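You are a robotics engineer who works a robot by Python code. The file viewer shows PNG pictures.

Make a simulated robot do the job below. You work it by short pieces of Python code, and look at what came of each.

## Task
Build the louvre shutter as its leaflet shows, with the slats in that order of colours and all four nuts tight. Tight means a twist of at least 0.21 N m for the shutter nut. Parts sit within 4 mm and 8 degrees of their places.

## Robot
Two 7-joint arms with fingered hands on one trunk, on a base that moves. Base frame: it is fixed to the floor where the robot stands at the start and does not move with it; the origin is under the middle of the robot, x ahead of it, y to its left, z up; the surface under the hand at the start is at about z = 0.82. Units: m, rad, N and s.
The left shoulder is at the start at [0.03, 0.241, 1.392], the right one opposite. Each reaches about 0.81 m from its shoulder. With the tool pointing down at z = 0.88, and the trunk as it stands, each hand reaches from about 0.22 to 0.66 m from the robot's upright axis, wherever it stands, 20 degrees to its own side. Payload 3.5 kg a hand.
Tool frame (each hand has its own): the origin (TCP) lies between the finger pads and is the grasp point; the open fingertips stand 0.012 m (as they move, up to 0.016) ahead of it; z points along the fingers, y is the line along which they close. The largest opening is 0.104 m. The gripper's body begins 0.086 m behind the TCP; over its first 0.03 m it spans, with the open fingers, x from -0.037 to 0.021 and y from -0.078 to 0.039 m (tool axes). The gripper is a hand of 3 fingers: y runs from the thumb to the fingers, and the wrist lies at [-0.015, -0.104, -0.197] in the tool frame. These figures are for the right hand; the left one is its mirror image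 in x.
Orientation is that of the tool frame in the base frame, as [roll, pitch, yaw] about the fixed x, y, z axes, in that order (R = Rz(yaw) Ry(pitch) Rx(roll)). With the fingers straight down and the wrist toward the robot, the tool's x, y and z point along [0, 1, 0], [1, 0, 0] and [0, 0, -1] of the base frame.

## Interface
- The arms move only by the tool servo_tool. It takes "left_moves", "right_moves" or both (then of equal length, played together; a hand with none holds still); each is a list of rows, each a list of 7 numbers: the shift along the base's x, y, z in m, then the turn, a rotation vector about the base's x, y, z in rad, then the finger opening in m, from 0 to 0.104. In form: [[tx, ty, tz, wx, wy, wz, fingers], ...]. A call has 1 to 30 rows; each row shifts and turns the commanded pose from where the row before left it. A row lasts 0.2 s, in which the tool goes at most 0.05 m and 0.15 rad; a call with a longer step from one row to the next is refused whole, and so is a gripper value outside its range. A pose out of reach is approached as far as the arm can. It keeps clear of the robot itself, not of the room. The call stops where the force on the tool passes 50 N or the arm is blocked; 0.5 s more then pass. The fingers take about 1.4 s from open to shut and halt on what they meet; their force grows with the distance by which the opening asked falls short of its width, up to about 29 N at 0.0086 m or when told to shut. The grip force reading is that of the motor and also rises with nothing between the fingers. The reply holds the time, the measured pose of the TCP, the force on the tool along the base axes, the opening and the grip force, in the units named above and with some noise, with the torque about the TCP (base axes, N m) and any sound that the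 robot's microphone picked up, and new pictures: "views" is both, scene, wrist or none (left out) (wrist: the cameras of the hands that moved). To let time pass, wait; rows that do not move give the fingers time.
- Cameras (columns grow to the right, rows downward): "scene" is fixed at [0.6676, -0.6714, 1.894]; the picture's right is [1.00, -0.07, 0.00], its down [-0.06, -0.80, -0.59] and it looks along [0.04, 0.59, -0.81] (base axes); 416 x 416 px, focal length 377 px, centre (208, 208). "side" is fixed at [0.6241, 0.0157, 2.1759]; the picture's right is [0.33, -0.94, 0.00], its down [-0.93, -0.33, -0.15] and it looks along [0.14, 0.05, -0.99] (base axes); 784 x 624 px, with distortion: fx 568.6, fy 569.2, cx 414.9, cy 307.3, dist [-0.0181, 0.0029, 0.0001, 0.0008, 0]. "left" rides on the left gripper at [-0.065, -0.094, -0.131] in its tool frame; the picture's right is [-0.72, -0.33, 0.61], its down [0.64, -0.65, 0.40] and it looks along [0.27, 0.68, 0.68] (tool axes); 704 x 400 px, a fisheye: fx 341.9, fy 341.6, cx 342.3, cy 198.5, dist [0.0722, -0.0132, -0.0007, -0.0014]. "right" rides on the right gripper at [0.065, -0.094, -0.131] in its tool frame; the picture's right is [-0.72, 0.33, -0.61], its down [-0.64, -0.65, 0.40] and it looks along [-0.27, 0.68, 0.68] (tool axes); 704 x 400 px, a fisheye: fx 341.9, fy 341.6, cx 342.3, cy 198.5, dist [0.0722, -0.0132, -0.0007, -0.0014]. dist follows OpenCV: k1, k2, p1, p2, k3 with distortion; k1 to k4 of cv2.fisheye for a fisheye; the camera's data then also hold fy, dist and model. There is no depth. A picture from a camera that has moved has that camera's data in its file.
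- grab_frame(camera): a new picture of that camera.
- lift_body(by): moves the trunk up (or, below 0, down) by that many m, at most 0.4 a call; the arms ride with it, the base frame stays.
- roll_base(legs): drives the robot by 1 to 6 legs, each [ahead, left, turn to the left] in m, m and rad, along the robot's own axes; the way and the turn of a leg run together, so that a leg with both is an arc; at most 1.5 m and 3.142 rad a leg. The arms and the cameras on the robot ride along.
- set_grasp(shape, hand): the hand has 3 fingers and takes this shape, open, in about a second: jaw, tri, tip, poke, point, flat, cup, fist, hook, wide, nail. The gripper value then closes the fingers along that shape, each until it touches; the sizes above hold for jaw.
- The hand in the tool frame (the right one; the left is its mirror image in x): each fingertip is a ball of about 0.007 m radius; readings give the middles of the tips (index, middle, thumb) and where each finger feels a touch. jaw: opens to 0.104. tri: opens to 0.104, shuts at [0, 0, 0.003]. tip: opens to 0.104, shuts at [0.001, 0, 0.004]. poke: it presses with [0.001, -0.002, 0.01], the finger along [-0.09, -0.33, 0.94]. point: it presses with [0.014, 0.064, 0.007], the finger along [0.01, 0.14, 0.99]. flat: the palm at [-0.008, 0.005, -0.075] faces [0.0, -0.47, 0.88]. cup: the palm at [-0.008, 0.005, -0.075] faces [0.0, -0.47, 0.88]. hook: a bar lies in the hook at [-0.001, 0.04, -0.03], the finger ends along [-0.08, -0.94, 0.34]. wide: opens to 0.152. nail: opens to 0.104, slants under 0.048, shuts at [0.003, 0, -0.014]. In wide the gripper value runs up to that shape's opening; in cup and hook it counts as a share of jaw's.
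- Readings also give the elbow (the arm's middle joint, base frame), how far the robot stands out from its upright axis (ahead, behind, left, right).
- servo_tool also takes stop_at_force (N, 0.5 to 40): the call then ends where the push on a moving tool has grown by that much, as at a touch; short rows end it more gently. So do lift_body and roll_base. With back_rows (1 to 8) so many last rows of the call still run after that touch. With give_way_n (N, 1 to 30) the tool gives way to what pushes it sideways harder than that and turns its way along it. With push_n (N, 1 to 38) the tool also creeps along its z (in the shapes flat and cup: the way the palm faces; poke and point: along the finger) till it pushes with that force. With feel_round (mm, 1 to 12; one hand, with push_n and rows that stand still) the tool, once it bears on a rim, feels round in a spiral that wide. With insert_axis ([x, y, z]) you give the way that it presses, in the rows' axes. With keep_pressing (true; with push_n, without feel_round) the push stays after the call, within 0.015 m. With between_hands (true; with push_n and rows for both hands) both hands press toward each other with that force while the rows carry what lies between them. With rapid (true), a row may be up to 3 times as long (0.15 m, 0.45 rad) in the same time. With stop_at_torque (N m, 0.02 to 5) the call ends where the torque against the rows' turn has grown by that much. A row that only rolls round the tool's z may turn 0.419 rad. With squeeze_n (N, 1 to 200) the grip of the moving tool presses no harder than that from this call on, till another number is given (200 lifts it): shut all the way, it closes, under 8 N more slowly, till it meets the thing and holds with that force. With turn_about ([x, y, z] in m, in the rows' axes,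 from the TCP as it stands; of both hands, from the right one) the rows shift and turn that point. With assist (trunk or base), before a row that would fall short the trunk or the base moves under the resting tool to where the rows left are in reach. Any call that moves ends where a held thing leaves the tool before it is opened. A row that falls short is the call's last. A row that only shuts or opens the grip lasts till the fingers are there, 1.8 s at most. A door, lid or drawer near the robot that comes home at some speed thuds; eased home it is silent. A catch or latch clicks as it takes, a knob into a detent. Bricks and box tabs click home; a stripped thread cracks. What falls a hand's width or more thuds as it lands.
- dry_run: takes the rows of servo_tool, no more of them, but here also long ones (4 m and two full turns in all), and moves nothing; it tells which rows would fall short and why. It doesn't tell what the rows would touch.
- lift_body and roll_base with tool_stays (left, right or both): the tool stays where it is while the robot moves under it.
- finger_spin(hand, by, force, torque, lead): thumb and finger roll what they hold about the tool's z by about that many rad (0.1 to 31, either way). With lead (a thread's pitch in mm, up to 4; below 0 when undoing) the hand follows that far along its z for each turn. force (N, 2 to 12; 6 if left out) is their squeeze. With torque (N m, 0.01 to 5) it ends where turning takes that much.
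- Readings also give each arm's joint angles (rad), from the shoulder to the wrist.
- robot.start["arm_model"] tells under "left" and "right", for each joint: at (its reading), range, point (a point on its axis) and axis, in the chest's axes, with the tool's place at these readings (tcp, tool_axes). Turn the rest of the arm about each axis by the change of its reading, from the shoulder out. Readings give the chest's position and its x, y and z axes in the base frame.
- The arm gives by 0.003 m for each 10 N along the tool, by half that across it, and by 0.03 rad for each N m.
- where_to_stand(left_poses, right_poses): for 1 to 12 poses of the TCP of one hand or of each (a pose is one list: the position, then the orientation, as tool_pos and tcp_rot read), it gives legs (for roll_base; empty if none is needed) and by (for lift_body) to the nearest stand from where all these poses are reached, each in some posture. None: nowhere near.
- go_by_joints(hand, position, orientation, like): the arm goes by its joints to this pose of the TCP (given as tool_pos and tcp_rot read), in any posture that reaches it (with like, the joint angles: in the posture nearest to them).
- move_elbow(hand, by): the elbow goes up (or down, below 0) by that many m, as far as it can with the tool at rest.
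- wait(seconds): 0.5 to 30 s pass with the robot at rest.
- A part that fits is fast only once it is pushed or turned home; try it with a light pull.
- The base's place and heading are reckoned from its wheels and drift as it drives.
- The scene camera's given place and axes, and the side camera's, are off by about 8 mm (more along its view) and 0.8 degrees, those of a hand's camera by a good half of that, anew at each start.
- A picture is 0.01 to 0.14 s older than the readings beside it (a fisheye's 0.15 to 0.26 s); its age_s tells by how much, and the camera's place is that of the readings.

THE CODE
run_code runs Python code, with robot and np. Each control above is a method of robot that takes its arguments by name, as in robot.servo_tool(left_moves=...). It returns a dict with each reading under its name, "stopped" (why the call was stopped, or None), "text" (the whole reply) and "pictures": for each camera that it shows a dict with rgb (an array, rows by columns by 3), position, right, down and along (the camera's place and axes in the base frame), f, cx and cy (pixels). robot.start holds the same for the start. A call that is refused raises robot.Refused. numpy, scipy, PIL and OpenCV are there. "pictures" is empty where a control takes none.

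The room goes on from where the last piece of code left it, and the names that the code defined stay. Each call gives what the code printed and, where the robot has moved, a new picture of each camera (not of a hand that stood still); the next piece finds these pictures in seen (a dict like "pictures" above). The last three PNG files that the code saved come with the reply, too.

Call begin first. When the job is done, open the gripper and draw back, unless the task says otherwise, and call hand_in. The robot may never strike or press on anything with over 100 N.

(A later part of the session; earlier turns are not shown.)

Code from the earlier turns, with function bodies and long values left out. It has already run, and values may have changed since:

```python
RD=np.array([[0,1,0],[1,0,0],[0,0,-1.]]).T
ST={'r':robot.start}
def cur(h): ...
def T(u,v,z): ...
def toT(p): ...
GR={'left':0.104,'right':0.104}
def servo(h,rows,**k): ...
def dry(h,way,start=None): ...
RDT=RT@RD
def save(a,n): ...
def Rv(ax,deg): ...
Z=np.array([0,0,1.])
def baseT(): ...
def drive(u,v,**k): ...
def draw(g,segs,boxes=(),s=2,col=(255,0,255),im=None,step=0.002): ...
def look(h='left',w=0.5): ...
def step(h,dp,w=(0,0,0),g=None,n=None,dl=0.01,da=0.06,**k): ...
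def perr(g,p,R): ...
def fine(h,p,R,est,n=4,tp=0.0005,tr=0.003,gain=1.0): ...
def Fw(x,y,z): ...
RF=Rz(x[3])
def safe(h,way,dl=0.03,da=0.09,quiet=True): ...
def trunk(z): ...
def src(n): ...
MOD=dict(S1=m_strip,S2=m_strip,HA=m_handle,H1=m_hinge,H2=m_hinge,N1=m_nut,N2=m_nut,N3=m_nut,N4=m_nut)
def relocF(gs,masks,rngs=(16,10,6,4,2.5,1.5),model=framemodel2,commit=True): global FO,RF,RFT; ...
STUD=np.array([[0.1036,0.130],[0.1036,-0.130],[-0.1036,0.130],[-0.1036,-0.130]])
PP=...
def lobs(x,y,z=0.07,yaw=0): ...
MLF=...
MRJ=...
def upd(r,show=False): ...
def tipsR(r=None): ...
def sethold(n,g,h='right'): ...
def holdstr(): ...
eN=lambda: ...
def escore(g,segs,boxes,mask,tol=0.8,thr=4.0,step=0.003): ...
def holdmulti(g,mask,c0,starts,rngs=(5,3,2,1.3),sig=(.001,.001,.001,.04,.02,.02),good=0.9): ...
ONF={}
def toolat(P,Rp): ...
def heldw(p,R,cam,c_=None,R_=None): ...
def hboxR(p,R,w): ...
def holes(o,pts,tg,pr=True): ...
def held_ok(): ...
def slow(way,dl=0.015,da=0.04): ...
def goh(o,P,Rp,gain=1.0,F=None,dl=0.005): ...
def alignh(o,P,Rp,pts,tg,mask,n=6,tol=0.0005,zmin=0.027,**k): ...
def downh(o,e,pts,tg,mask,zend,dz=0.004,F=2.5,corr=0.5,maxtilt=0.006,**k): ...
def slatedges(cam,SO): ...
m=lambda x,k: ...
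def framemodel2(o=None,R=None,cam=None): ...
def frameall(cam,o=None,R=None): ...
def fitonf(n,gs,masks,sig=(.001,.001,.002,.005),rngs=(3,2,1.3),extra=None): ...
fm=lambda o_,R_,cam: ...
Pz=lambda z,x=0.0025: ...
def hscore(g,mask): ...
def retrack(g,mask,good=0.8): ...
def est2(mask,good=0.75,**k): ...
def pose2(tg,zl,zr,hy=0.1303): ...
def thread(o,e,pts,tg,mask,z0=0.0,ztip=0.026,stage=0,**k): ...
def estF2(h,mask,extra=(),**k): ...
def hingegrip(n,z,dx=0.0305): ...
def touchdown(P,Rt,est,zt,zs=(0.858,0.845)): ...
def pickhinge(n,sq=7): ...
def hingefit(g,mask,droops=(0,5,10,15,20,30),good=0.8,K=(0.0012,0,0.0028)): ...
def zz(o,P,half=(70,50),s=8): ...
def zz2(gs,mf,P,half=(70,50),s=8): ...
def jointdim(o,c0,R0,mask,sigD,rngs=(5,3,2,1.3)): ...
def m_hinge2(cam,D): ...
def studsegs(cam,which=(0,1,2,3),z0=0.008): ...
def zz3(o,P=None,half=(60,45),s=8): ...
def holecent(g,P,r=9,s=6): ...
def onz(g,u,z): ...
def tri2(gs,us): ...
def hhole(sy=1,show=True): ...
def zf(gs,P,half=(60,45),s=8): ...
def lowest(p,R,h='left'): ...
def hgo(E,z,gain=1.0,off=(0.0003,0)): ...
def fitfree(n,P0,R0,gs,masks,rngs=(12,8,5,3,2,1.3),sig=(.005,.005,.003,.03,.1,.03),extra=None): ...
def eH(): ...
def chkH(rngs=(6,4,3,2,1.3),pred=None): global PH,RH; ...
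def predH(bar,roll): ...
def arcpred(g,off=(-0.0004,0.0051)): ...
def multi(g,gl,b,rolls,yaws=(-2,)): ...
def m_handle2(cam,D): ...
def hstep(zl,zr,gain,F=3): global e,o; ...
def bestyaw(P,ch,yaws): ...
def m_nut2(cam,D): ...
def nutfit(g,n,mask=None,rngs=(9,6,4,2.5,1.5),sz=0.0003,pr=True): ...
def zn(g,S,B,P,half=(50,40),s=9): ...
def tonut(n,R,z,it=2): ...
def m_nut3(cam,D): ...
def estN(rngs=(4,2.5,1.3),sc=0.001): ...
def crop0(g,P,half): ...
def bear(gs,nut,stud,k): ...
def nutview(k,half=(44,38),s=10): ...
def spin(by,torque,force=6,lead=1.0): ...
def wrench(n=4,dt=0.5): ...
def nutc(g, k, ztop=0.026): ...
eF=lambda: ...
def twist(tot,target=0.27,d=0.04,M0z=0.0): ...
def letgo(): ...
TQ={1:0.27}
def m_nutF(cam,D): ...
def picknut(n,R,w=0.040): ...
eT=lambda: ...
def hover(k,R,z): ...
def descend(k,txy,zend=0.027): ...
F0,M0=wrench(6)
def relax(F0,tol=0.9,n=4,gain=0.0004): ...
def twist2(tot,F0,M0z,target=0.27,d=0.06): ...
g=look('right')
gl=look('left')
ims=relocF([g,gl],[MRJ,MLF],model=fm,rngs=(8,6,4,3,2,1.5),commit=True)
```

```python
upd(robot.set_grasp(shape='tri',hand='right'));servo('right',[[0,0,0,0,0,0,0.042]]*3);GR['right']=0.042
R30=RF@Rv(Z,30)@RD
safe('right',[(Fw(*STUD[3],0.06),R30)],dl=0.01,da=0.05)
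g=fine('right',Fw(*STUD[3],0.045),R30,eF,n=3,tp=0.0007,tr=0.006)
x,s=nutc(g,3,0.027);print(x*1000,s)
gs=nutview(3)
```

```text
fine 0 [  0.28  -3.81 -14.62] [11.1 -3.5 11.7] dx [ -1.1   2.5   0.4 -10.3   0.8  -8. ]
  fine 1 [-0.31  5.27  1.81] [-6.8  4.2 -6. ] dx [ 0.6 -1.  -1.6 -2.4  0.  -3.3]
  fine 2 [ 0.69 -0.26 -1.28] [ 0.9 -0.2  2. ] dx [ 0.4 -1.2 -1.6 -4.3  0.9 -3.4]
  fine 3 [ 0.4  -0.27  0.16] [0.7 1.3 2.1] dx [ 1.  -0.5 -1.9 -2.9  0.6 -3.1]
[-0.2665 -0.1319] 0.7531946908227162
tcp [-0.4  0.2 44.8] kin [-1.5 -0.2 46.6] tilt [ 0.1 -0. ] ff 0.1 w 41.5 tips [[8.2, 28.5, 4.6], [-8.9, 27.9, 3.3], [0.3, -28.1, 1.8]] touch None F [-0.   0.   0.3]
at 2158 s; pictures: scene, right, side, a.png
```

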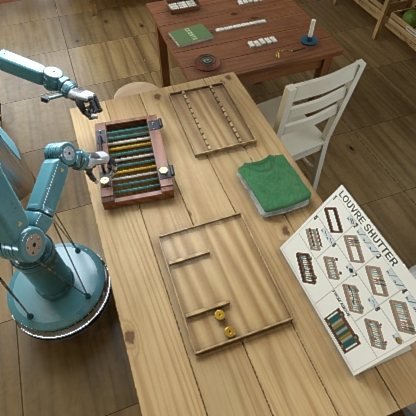

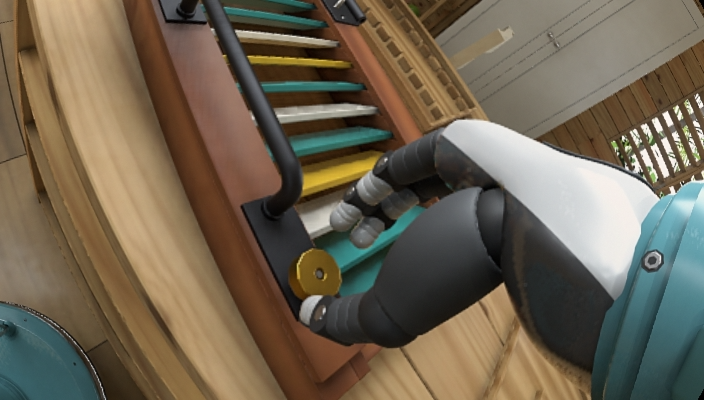

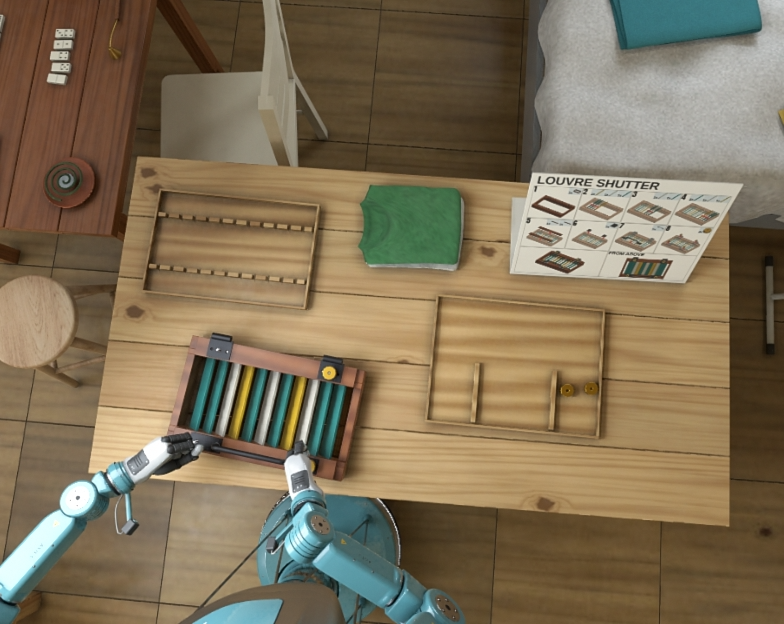

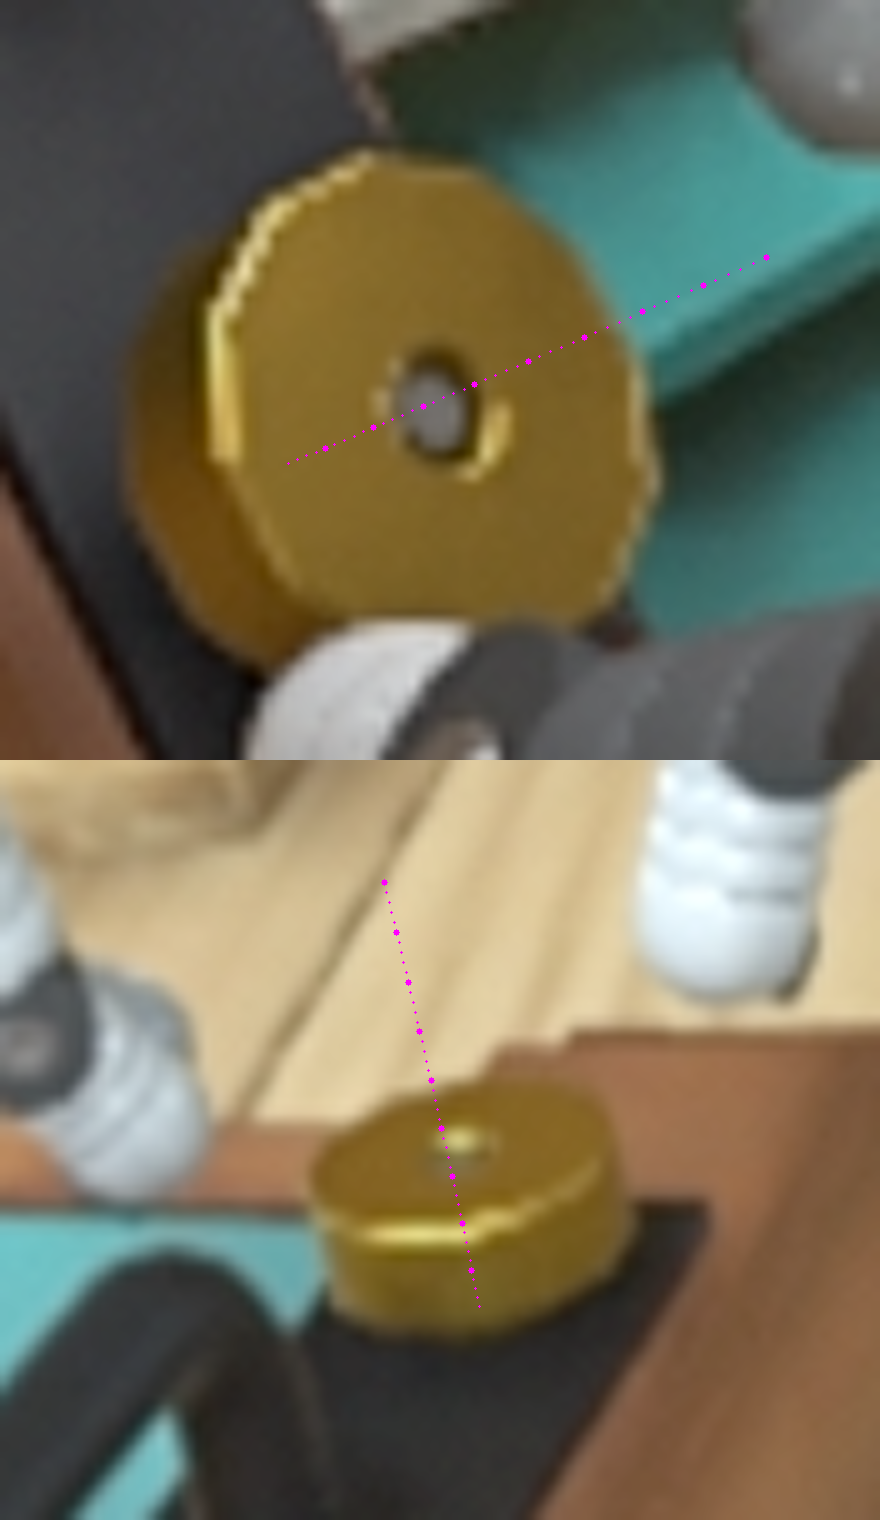

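```python
P3=Fw(STUD[3][0]-0.0005,STUD[3][1]-0.0007,0.0252)
g=eF();dp,w=perr(g,P3+[0,0,0.003],R30);step('right',dp,w,dl=0.003,stop_at_force=2.5)
g=fine('right',P3,R30,eF,n=2,tp=0.0006,tr=0.008)
F0,M0=wrench(6);print('open',F0.round(2),M0.round(3))
servo('right',[[0,0,0,0,0,0,0.034],[0,0,0,0,0,0,0.0],[0,0,0,0,0,0,0.0]],squeeze_n=6);print(wrench(3),tipsR())
gs=nutview(3)
```

```text
fine 0 [ 0.04  1.12 -1.99] [-2.2 -5.8 -6.9] dx [ 0.4 -1.3 -1.3 -3.5 -1.3 -3.2]
  fine 1 [-0.08  1.3   0.07] [0.7 2.3 1.6] dx [ 0.1 -0.8 -1.8 -2.5 -1.5 -2.2]
  fine 2 [ 1.06 -0.99 -0.49] [1.7 1.6 2.4] dx [ 0.7 -1.4 -1.7 -3.8 -1.2 -3.5]
open [ 0.07 -0.02  0.02] [-0.003  0.005  0.01 ]
(array([0.8912, 0.0574, 0.43  ]), array([-0.0063, -0.0227, -0.0233])) ff 5.6 w 23.1 tips [[8.6, 17.7, 3.9], [-9.3, 19.8, 4.9], [0.0, -19.9, 3.2]] touch [[7.5, 12.7, 4.9], [-4.3, 14.5, 3.6], [0.4, -14.1, 2.9]] F [ 1.  -0.2  0.7]
tcp [-1.2  0.1 25.7] kin [-1.1  0.5 26.9] tilt [ 0.1 -0.1] ff 6.1 w 23.1 tips [[8.6, 17.7, 3.9], [-9.3, 19.8, 4.9], [0.0, -19.9, 3.2]] touch [[7.4, 12.2, 3.6], [-4.1, 14.1, 3.8], [0.8, -14.1, 3.0]] F [ 1.1 -0.1  0.6]
at 2170 s; pictures: scene, right, side, a.png
```

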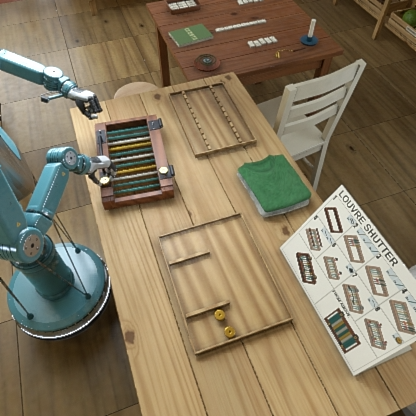

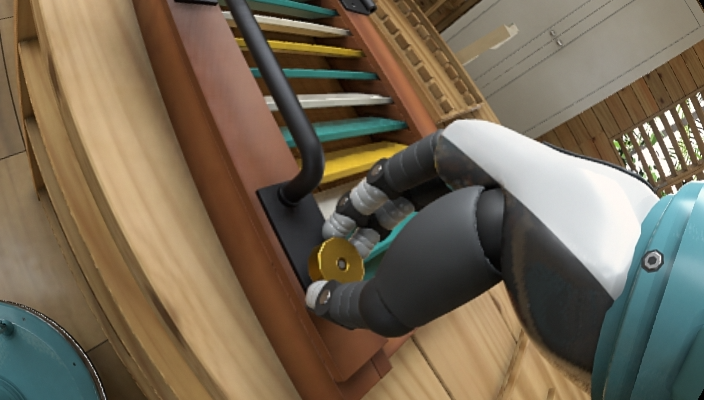

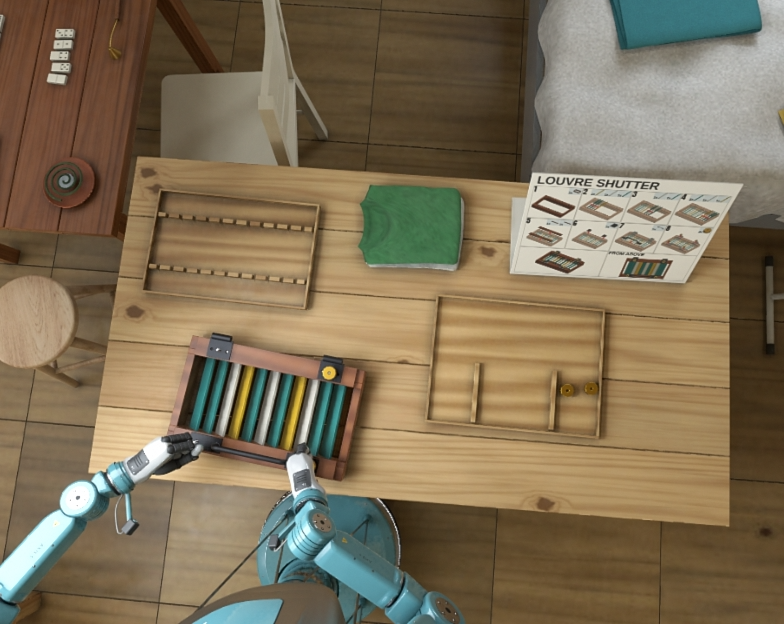

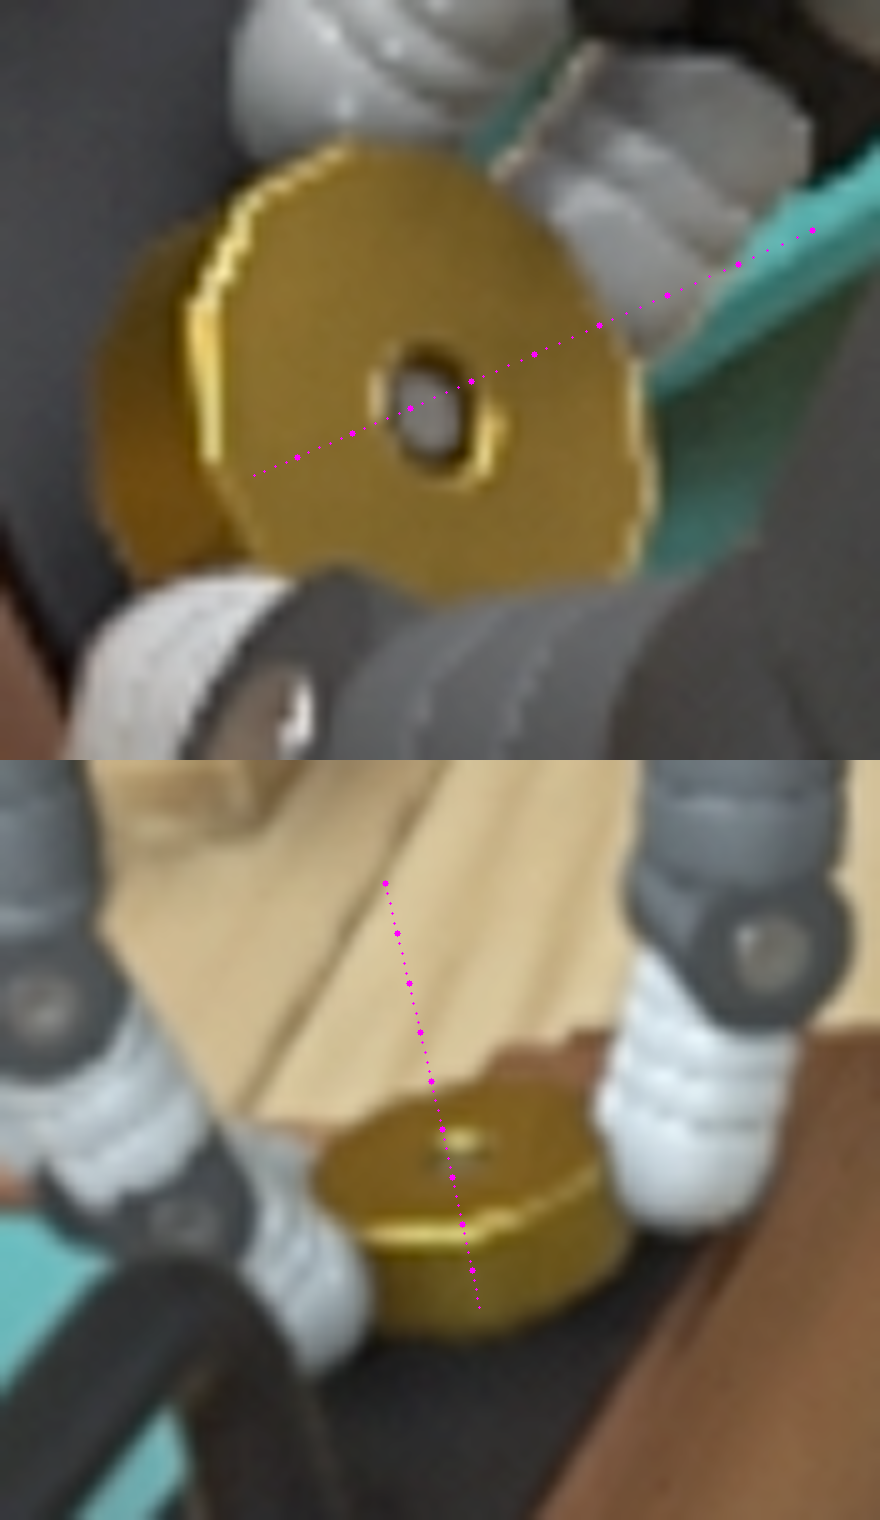

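```python
for sq in (13,22):
    servo('right',[[0,0,0,0,0,0,0.0]]*2,squeeze_n=sq);F,M=wrench(3);print(sq,(F-F0).round(1),(M-M0).round(3),tipsR())
    if np.linalg.norm((F-F0)[:2])>3: break
```

```text
13 [ 0.9 -0.2  0.3] [ 0.013 -0.007 -0.003] ff 9.0 w 21.6 tips [[9.8, 16.8, 3.8], [-8.4, 17.3, 4.0], [-0.2, -18.2, 2.9]] touch [[6.6, 12.6, 3.7], [-5.3, 13.3, 4.0], [0.9, -13.9, 2.8]] F [ 0.9 -0.4  0.4]
22 [ 1.3 -0.2  0.4] [ 0.016 -0.034  0.003] ff 15.6 w 20.2 tips [[9.8, 16.8, 3.8], [-8.4, 17.6, 3.4], [-0.2, -18.2, 2.9]] touch [[7.7, 13.1, 3.6], [-5.8, 13.1, 3.5], [1.3, -14.3, 3.0]] F [1.4 0.  0.3]
at 2175 s; pictures: scene, side
```

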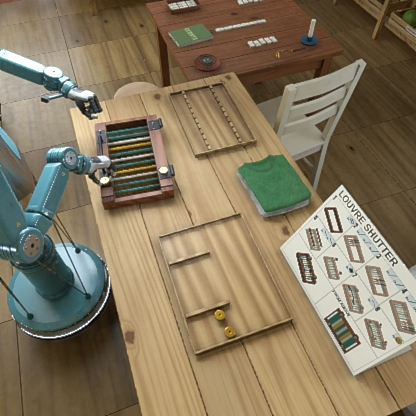

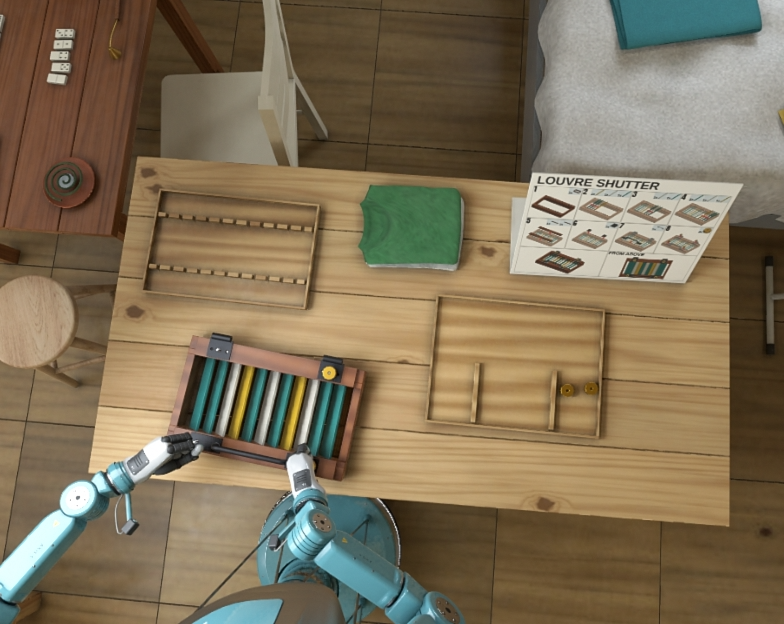

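```python
def twist2(tot,F0,M0z,target=0.27,d=0.06,k=0.00012):
    a=0;out=[];F=wrench(1)[0]-F0
    while a<tot-1e-6:
        c=RF@np.r_[np.clip(F[:2]*k,-0.0004,0.0004),0]*(np.linalg.norm(F[:2])>1.2)
        r=servo('right',[list(c/2)+[0,0,-d/2,0.0]]*2,stop_at_torque=0.15);a+=d
        F,M=wrench(3);F=F-F0;tc=ST['r'].get('right_touch');out.append(M[2]-M0z)
        print('  %.2f Mz %.3f F %s ff %.0f w %.1f'%(a,M[2]-M0z,F.round(1),ST['r']['right_finger_force'],ST['r']['right_gripper_width']*1000),None if not tc else [None if t is None else (np.array(t)*1000).round(1).tolist() for t in tc],r['stopped'] or '')
        if (M[2]-M0z>=target) or np.linalg.norm(F[:2])>3.8 or abs(F[2])>8 or not tc: break
    return out
servo('right',[[0,0,0,0,0,0,0.0]]*2,squeeze_n=27);print(wrench(2),tipsR())
out=twist2(0.9,F0,M0[2])
gs=nutview(3)
```

```text
(array([ 2.0688, -1.1266,  0.43  ]), array([ 0.0043, -0.0056, -0.04  ])) ff 27.2 w 19.1 tips [[8.1, 17.0, 4.4], [-7.6, 16.6, 4.2], [1.5, -19.2, 2.7]] touch [[7.0, 13.4, 4.8], [-5.6, 13.7, 3.6], [1.0, -13.8, 3.1]] F [ 2.  -1.6  0.2]
  0.06 Mz 0.063 F [ 2.2 -1.5  0.5] ff 27 w 18.7 [[6.7, 12.9, 3.8], [-5.6, 14.1, 4.0], [0.0, -13.9, 3.7]] 
  0.12 Mz 0.143 F [ 0.  -2.8  0.6] ff 27 w 18.3 [[8.2, 12.7, 3.8], [-5.4, 13.5, 4.2], [2.2, -13.5, 2.6]] 
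  0.18 Mz 0.133 F [ 1.2 -2.7  1.6] ff 27 w 18.5 [[8.0, 12.9, 4.4], [-5.1, 13.0, 4.3], [2.0, -13.6, 3.2]] 
  0.24 Mz 0.173 F [ 0.3 -1.1  2.5] ff 27 w 18.2 [[8.3, 12.8, 4.4], [-5.0, 12.2, 3.9], [2.1, -13.8, 3.3]] 
  0.30 Mz 0.167 F [ 0.1 -1.   0.3] ff 27 w 18.2 [[7.6, 13.3, 4.4], [-5.0, 13.1, 4.2], [2.1, -13.9, 2.3]] 
  0.36 Mz 0.167 F [-1.3 -3.2  3.2] ff 27 w 17.7 [[9.0, 13.2, 3.3], [-6.1, 13.2, 3.9], [3.8, -14.9, 3.1]] 
  0.42 Mz 0.190 F [-0.8 -3.2  3.1] ff 27 w 18.0 [[9.0, 12.9, 4.1], [-5.2, 12.7, 3.8], [2.8, -14.4, 2.9]] 
  0.48 Mz 0.183 F [-0.7 -0.4  2.8] ff 27 w 17.6 [[9.5, 13.8, 4.1], [-7.1, 13.2, 3.5], [1.4, -13.2, 3.3]] 
  0.54 Mz 0.217 F [-2.  -0.   3.3] ff 27 w 17.4 [[7.0, 13.0, 4.6], [-7.6, 13.2, 4.0], [1.0, -13.7, 2.8]] 
  0.60 Mz 0.233 F [0.7 1.5 2.4] ff 26 w 17.4 [[7.1, 13.8, 3.5], [-6.5, 12.7, 3.6], [1.0, -13.4, 2.9]] 
  0.66 Mz 0.203 F [0.2 0.4 2.7] ff 27 w 17.4 [[8.9, 13.1, 3.3], [-7.0, 12.9, 4.9], [1.1, -13.8, 3.0]] 
  0.72 Mz 0.233 F [ 0.4 -0.5  2.9] ff 27 w 18.2 [[9.3, 12.9, 3.7], [-7.4, 12.4, 3.9], [2.4, -13.1, 3.3]] 
  0.78 Mz 0.237 F [ 0.4 -2.2  3.9] ff 27 w 18.4 [[8.0, 13.4, 5.0], [-7.2, 13.1, 4.0], [1.5, -15.0, 2.6]] 
  0.84 Mz 0.263 F [ 0.1 -0.4  0.3] ff 27 w 17.9 [[7.9, 12.8, 3.6], [-7.1, 13.7, 3.7], [2.1, -15.0, 3.7]] 
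  0.90 Mz 0.253 F [-0.5 -2.6  0.7] ff 28 w 17.9 [[7.0, 12.5, 3.9], [-7.6, 12.9, 4.2], [2.0, -14.7, 3.0]] 
tcp [-1.7 -0.6 25.8] kin [-1.6  0.3 25.7] tilt [-0.2 -0. ] ff 26.7 w 17.9 tips [[9.1, 16.4, 4.1], [-8.5, 16.3, 3.7], [1.6, -17.6, 2.7]] touch [[6.6, 12.9, 4.6], [-7.1, 12.5, 3.6], [1.3, -14.2, 3.1]] F [-1.1 -2.7  0.3]
at 2210 s; pictures: scene, right, side, a.png
```

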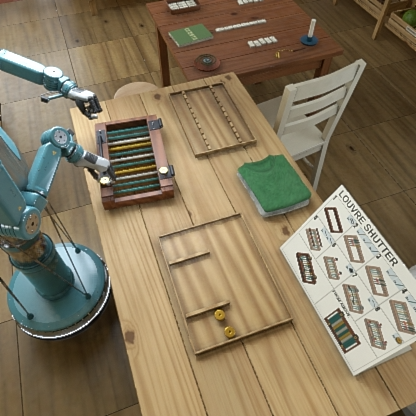

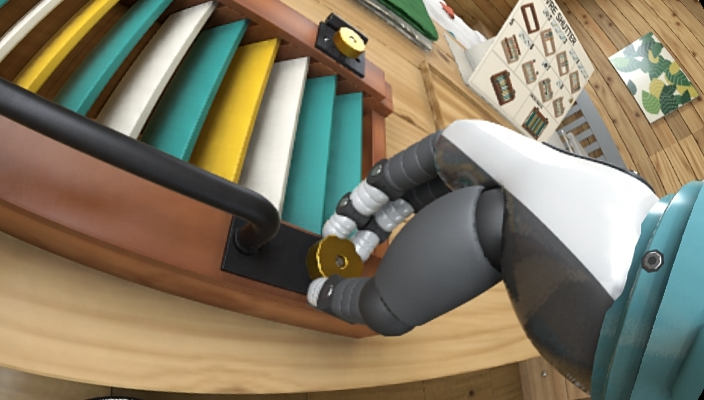

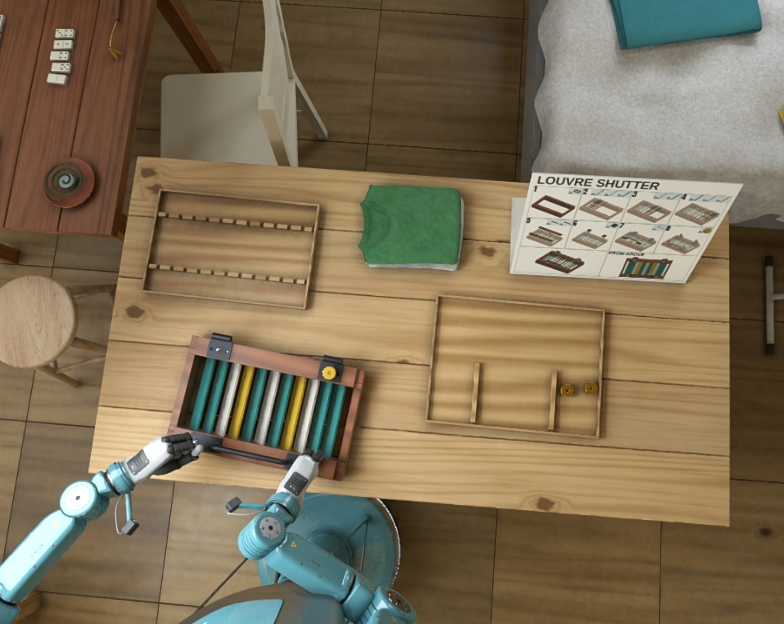

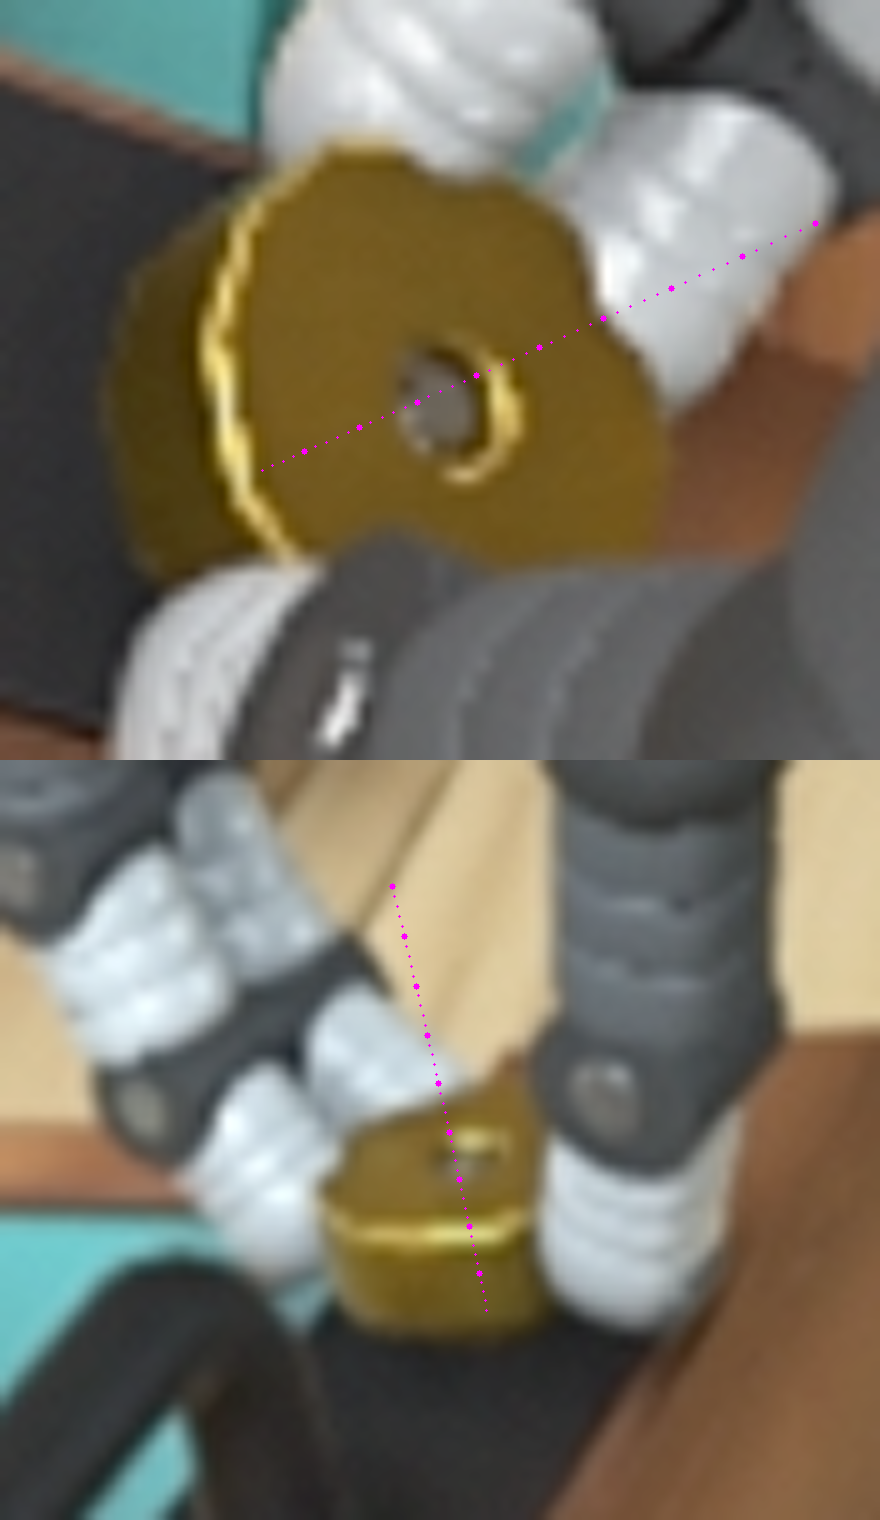

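```python
out=twist2(0.1,F0,M0[2],target=0.275,d=0.05)
F,M=wrench(6);print('held',(M-M0).round(3),(F-F0).round(1))
TQ[3]=round(float((M-M0)[2]),3)
letgo();print(wrench(5));print(TQ)
```

```text
0.05 Mz 0.267 F [-2.7  0.1  0.1] ff 27 w 17.8 [[6.4, 13.2, 3.8], [-6.7, 13.2, 3.4], [1.4, -13.5, 2.5]] 
  0.10 Mz 0.260 F [-0.2 -0.5  2.3] ff 27 w 17.8 [[6.1, 13.1, 3.7], [-7.2, 12.8, 4.1], [2.7, -13.6, 3.4]] 
held [ 0.006 -0.009  0.275] [-0.2 -0.2  2.6]
unloaded [-0.005  0.001  0.18 ] [ 0.1 -1.   0.5]
ff 0.1 w 39.8 tips [[8.4, 26.9, 3.6], [-9.0, 26.4, 4.8], [0.3, -28.0, 3.3]] touch None F [-0.1 -0.3  0.2]
(array([-0.2043,  0.0261,  0.058 ]), array([-0.003 , -0.0077,  0.004 ]))
{1: 0.27, 3: 0.275}
at 2226 s; pictures: scene, right, side
```

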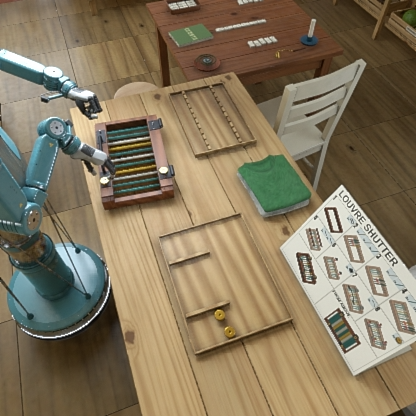

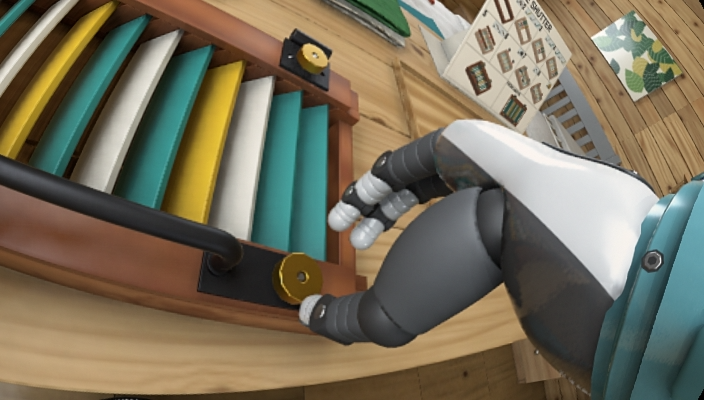

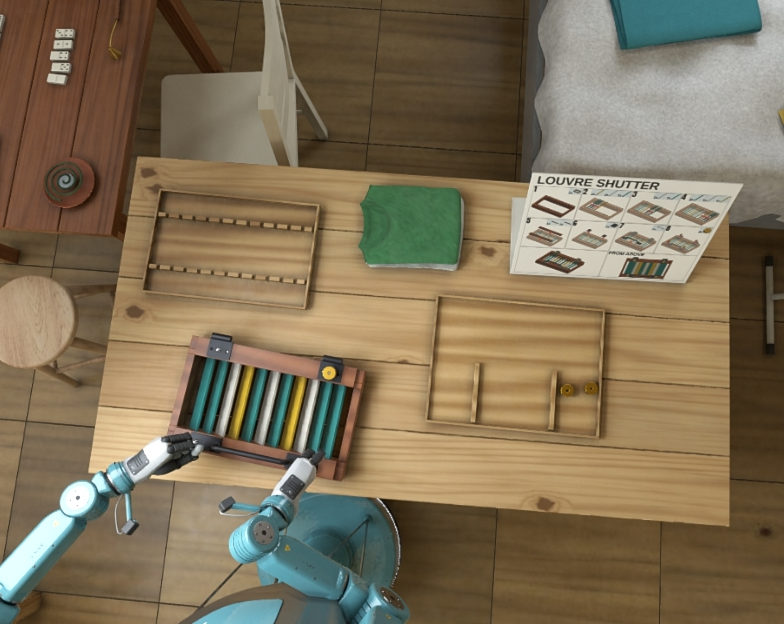

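```python
ONF['N3']=(STUD[3][0],STUD[3][1],0.0160,0);print(MOD.keys(),PP)
safe('right',[(Fw(*STUD[3],0.13),cur('right')[1]),(Fw(-0.04,-0.20,0.14),RDT)],dl=0.02,da=0.08)
upd(robot.set_grasp(shape='tip',hand='right'));servo('right',[[0,0,0,0,0,0,0.040]]*3,squeeze_n=6);GR['right']=0.040
safe('left',[lobs(-0.09,0.10,0.19)],dl=0.02)
print(baseT(),toT(cur('right')[0]),toT(cur('left')[0]))
drive(0.125,0.02);trunk(1.32)
print(toT(cur('right')[0]),toT(cur('left')[0]))
print(dry('right',[(T(PP['N2'][0],PP['N2'][1],0.96),RDT),(T(PP['N2'][0],PP['N2'][1],0.84),RDT)]))
```

```text
dict_keys(['S1', 'S2', 'HA', 'H1', 'H2', 'N1', 'N2', 'N3', 'N4']) {'N2': [np.float64(0.628512535716504), np.float64(-0.4873267186117771), np.float64(0.8323877408611984), np.float64(0.0)], 'N4': [np.float64(0.6370569386777323), np.float64(-0.5426177228426899), np.float64(0.8320687375051001), np.float64(0.0)]}
Traceback (most recent call last):
  File "code272", line 2, in <module>
    safe('right',[(Fw(*STUD[3],0.13),cur('right')[1]),(Fw(-0.04,-0.20,0.14),RDT)],dl=0.02,da=0.08)
    ~~~~^^^^^^^^^^^^^^^^^^^^^^^^^^^^^^^^^^^^^^^^^^^^^^^^^^^^^^^^^^^^^^^^^^^^^^^^^^^^^^^^^^^^^^^^^^
  File "code46", line 11, in safe
    if 'every row' not in t: raise RuntimeError(t)
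                             ^^^^^^^^^^^^^^^^^^^^^
RuntimeError: right hand would fall short: row 4 (row 4: the arm would meet the robot's body; short by 0.008 m and 0.0 rad; another posture of the arm reaches the last pose; with assist the robot looks for a place from which the rows are in reach)
right fingertips at the last pose, as now bent (base frame): [[0.486, 0.147, 1.002], [0.491, 0.13, 1.002], [0.435, 0.124, 1.003]]
at 2226 s; pictures: scene, side
```

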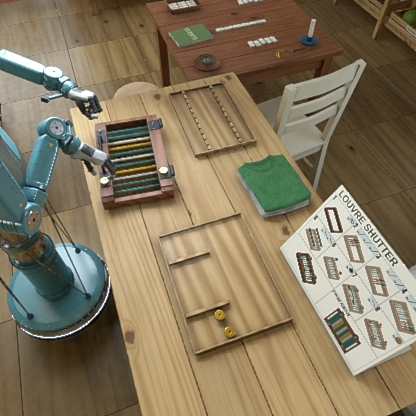

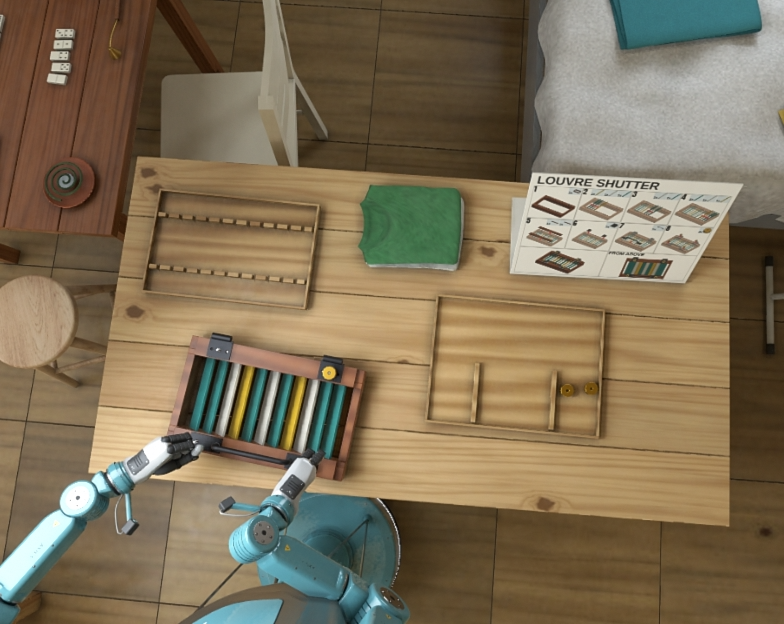

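```python
safe('right',[(Fw(*STUD[3],0.075),cur('right')[1]),(Fw(-0.07,-0.16,0.09),RDT),(Fw(-0.0,-0.22,0.13),RDT)],dl=0.02,da=0.08)
upd(robot.set_grasp(shape='tip',hand='right'));servo('right',[[0,0,0,0,0,0,0.040]]*3,squeeze_n=6);GR['right']=0.040
safe('left',[lobs(-0.09,0.10,0.19)],dl=0.02)
print(baseT(),toT(cur('right')[0]),toT(cur('left')[0]))
drive(0.125,0.02);trunk(1.32)
print(toT(cur('right')[0]),toT(cur('left')[0]))
print(dry('right',[(T(PP['N2'][0],PP['N2'][1],0.96),RDT),(T(PP['N2'][0],PP['N2'][1],0.84),RDT)]))
```

```text
[ 0.0598  0.1173 20.8672] [ 0.5178 -0.0217  0.996 ] [0.4696 0.3097 1.0555]
base [ 0.1297  0.0234 20.9245]
chest [0.1348, 0.065, 1.3197]
[ 0.5826 -0.12    0.9725] [0.5354 0.2129 1.0322]
every row is in reach
right fingertips at the last pose, as now bent (base frame): [[0.759, -0.301, 0.836], [0.732, -0.317, 0.888], [0.706, -0.315, 0.837]]
at 2237 s; pictures: scene, right, left, side
```

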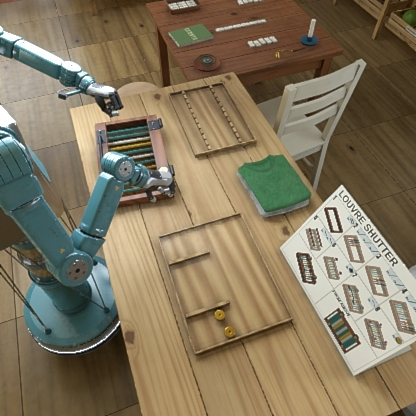

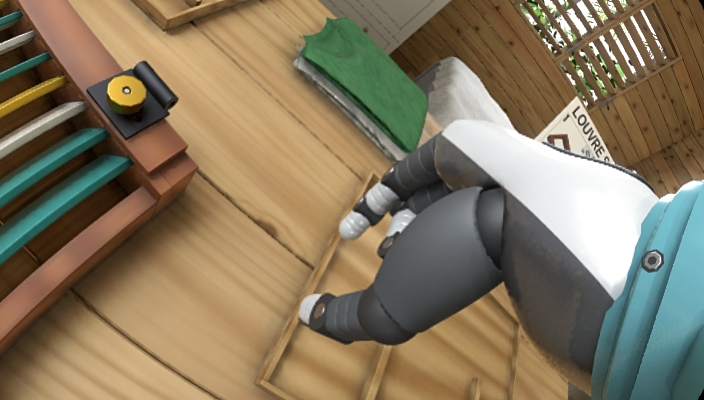

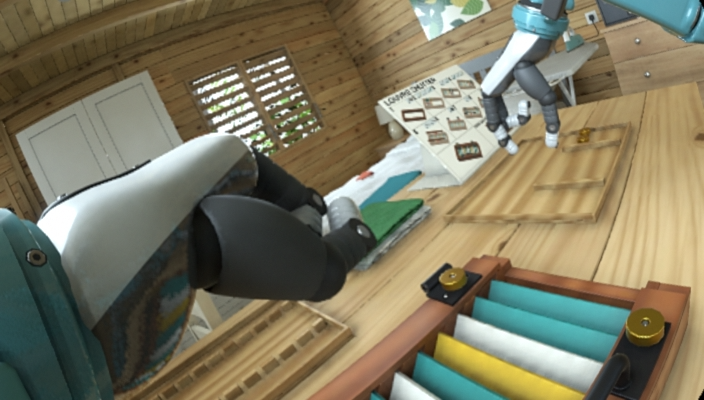

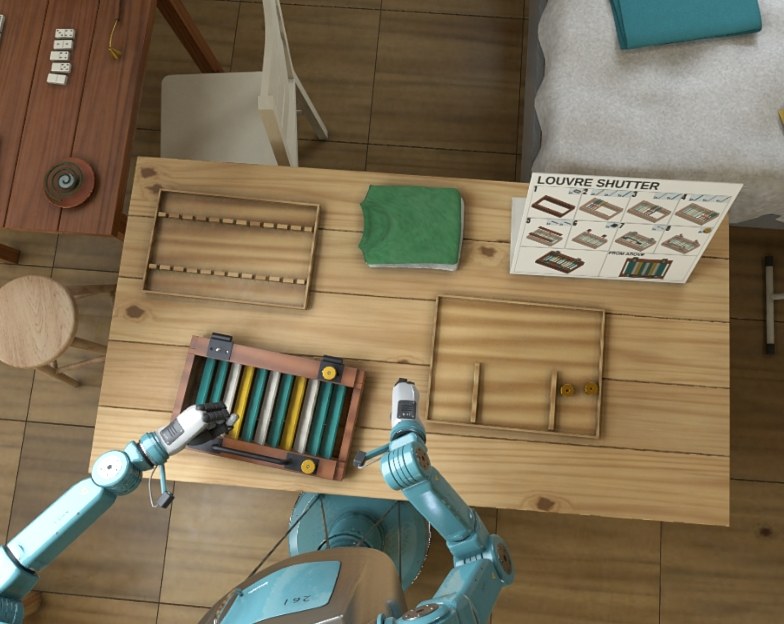

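```python
n='N2'
safe('right',[(T(PP[n][0],PP[n][1],0.95),RDT),(T(PP[n][0],PP[n][1],0.885),RDT)],dl=0.025)
g=look('right');S,B=nutfit(g,n);S2,B2=nutfit(g,'N4')
save(draw(g,np.r_[S,S2],B+B2),'a.png')
```

```text
N2 0.91 [ 628.2 -489.8  832.4] moved [-0.3 -2.5  0. ]
   N4 0.00 [ 637.1 -542.6  832.1] moved [0. 0. 0.]
at 2242 s; pictures: scene, right, side, a.png
```

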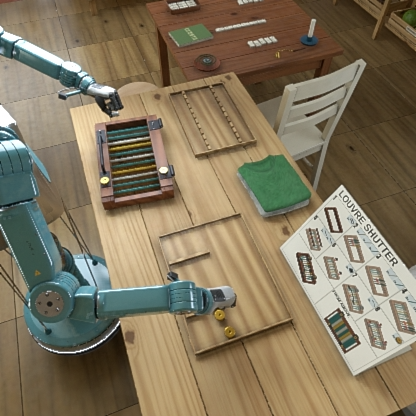

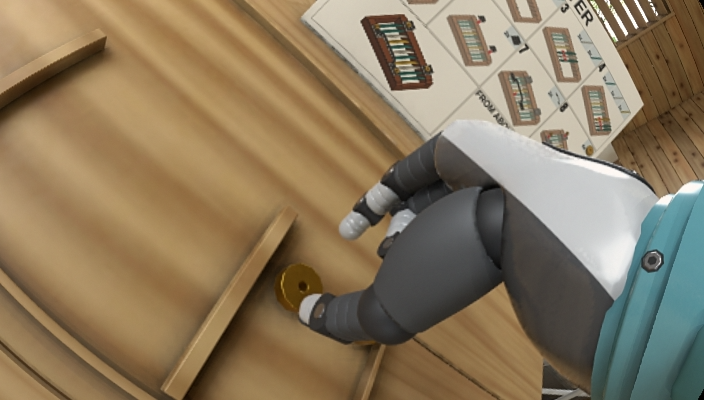

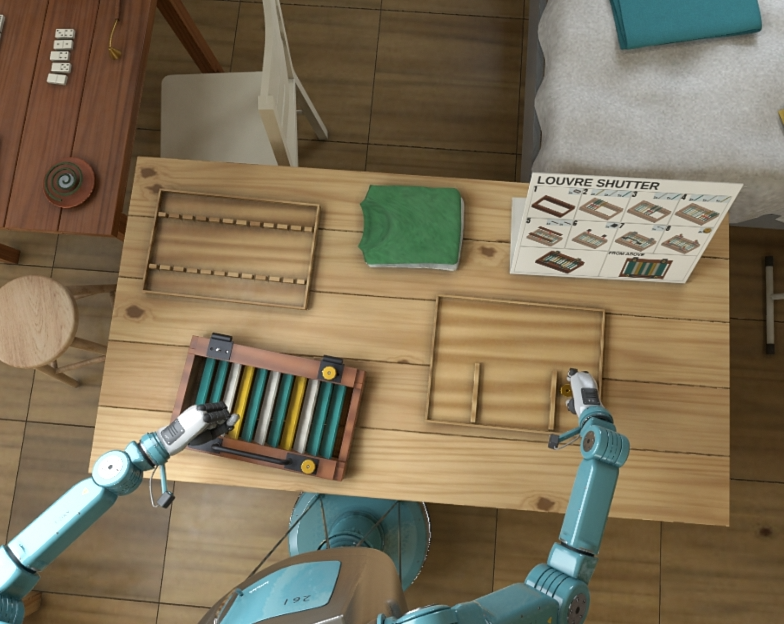

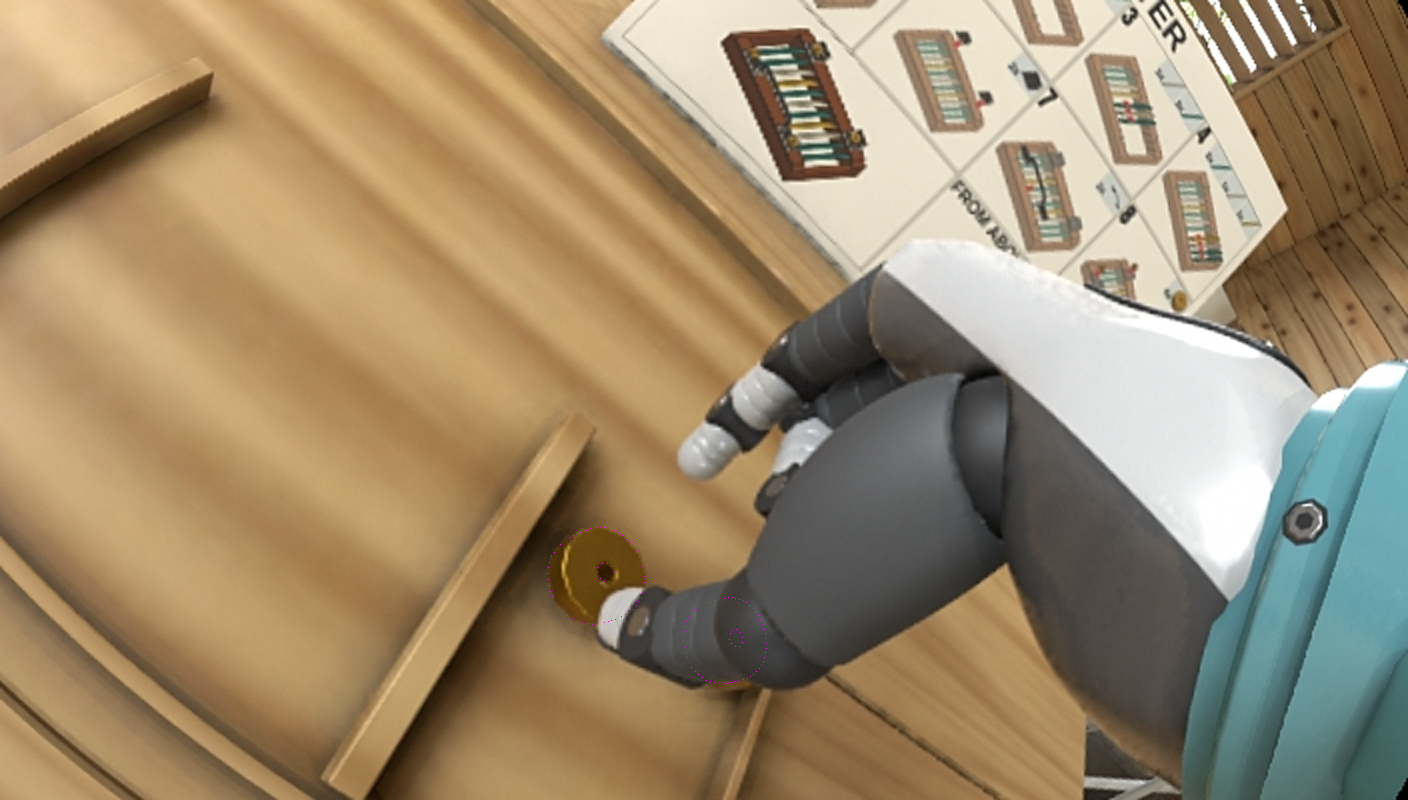

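```python
picknut('N2',RDT)
```

```text
N2 0.91 [ 628.2 -489.7  832.4] moved [0.  0.1 0. ]
   err [ -1.3  -3.1 -24.3] [-4. -3.  3.]
   N2 0.89 [ 627.4 -491.1  832.4] moved [-0.9 -1.3  0. ]
   err [ 0.3  0.3 -2.3] [ 7.  4. -5.]
   N2 0.92 [ 627.  -490.1  832.5] moved [-0.3  0.9  0.1]
   err [-0.6  0.6 -0.5] [-2.  6. -5.]
   N2 0.88 [ 628.1 -489.9  832.5] moved [1.1 0.2 0.1]
   err [  0.7  -0.  -15.4] [-3. -3.  5.]
   N2 0.88 [ 628.1 -489.1  832.4] moved [-0.   0.8 -0. ]
   err [-1.1  0.6 -0.7] [ 5. -4. -6.]
   N2 0.83 [ 627.5 -490.1  832.4] moved [-0.6 -1.1  0. ]
   err [-0.2 -1.1 -0.3] [-1.  6.  4.]
[ 0.6267 -0.4907  0.8423] ff 0.0 w 39.9 tips [[-0.8, 27.2, 3.5], [-9.1, -4.5, -48.5], [-0.5, -27.9, 3.0]] touch None F [-0.5 -0.2 -0.4]
   N2 0.84 [ 628.1 -490.   832.4] moved [ 0.5  0.1 -0. ]
c [-0.   0.3  9.3]
ff 5.7 w 24.3 tips [[-0.1, 18.9, 4.3], [-9.0, -4.5, -57.2], [0.4, -19.8, 3.1]] touch [[0.0, 13.6, 4.0], None, [-0.2, -14.3, 3.0]] F [-0.5 -0.2  0.2]
   N2 0.96 [ 626.4 -490.   832.3] moved [-1.7 -0.  -0.1]
c [-0.1 -1.2  9.2] rot [0. 0. 0.]
ff 6.1 w 24.3 tips [[-0.1, 18.9, 4.3], [-8.9, -3.4, -58.3], [0.0, -18.8, 2.9]] touch [[-0.3, 14.8, 3.5], None, [0.0, -13.8, 2.9]] F [-0.2  0.2 -0.8]
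efit n 24 med px 0.29 inl 0.75
  held c [-0.4 -1.1  9.1] rot [-0.73 -1.76 -0.  ]
at 2257 s; pictures: scene, right, side, a.png
```

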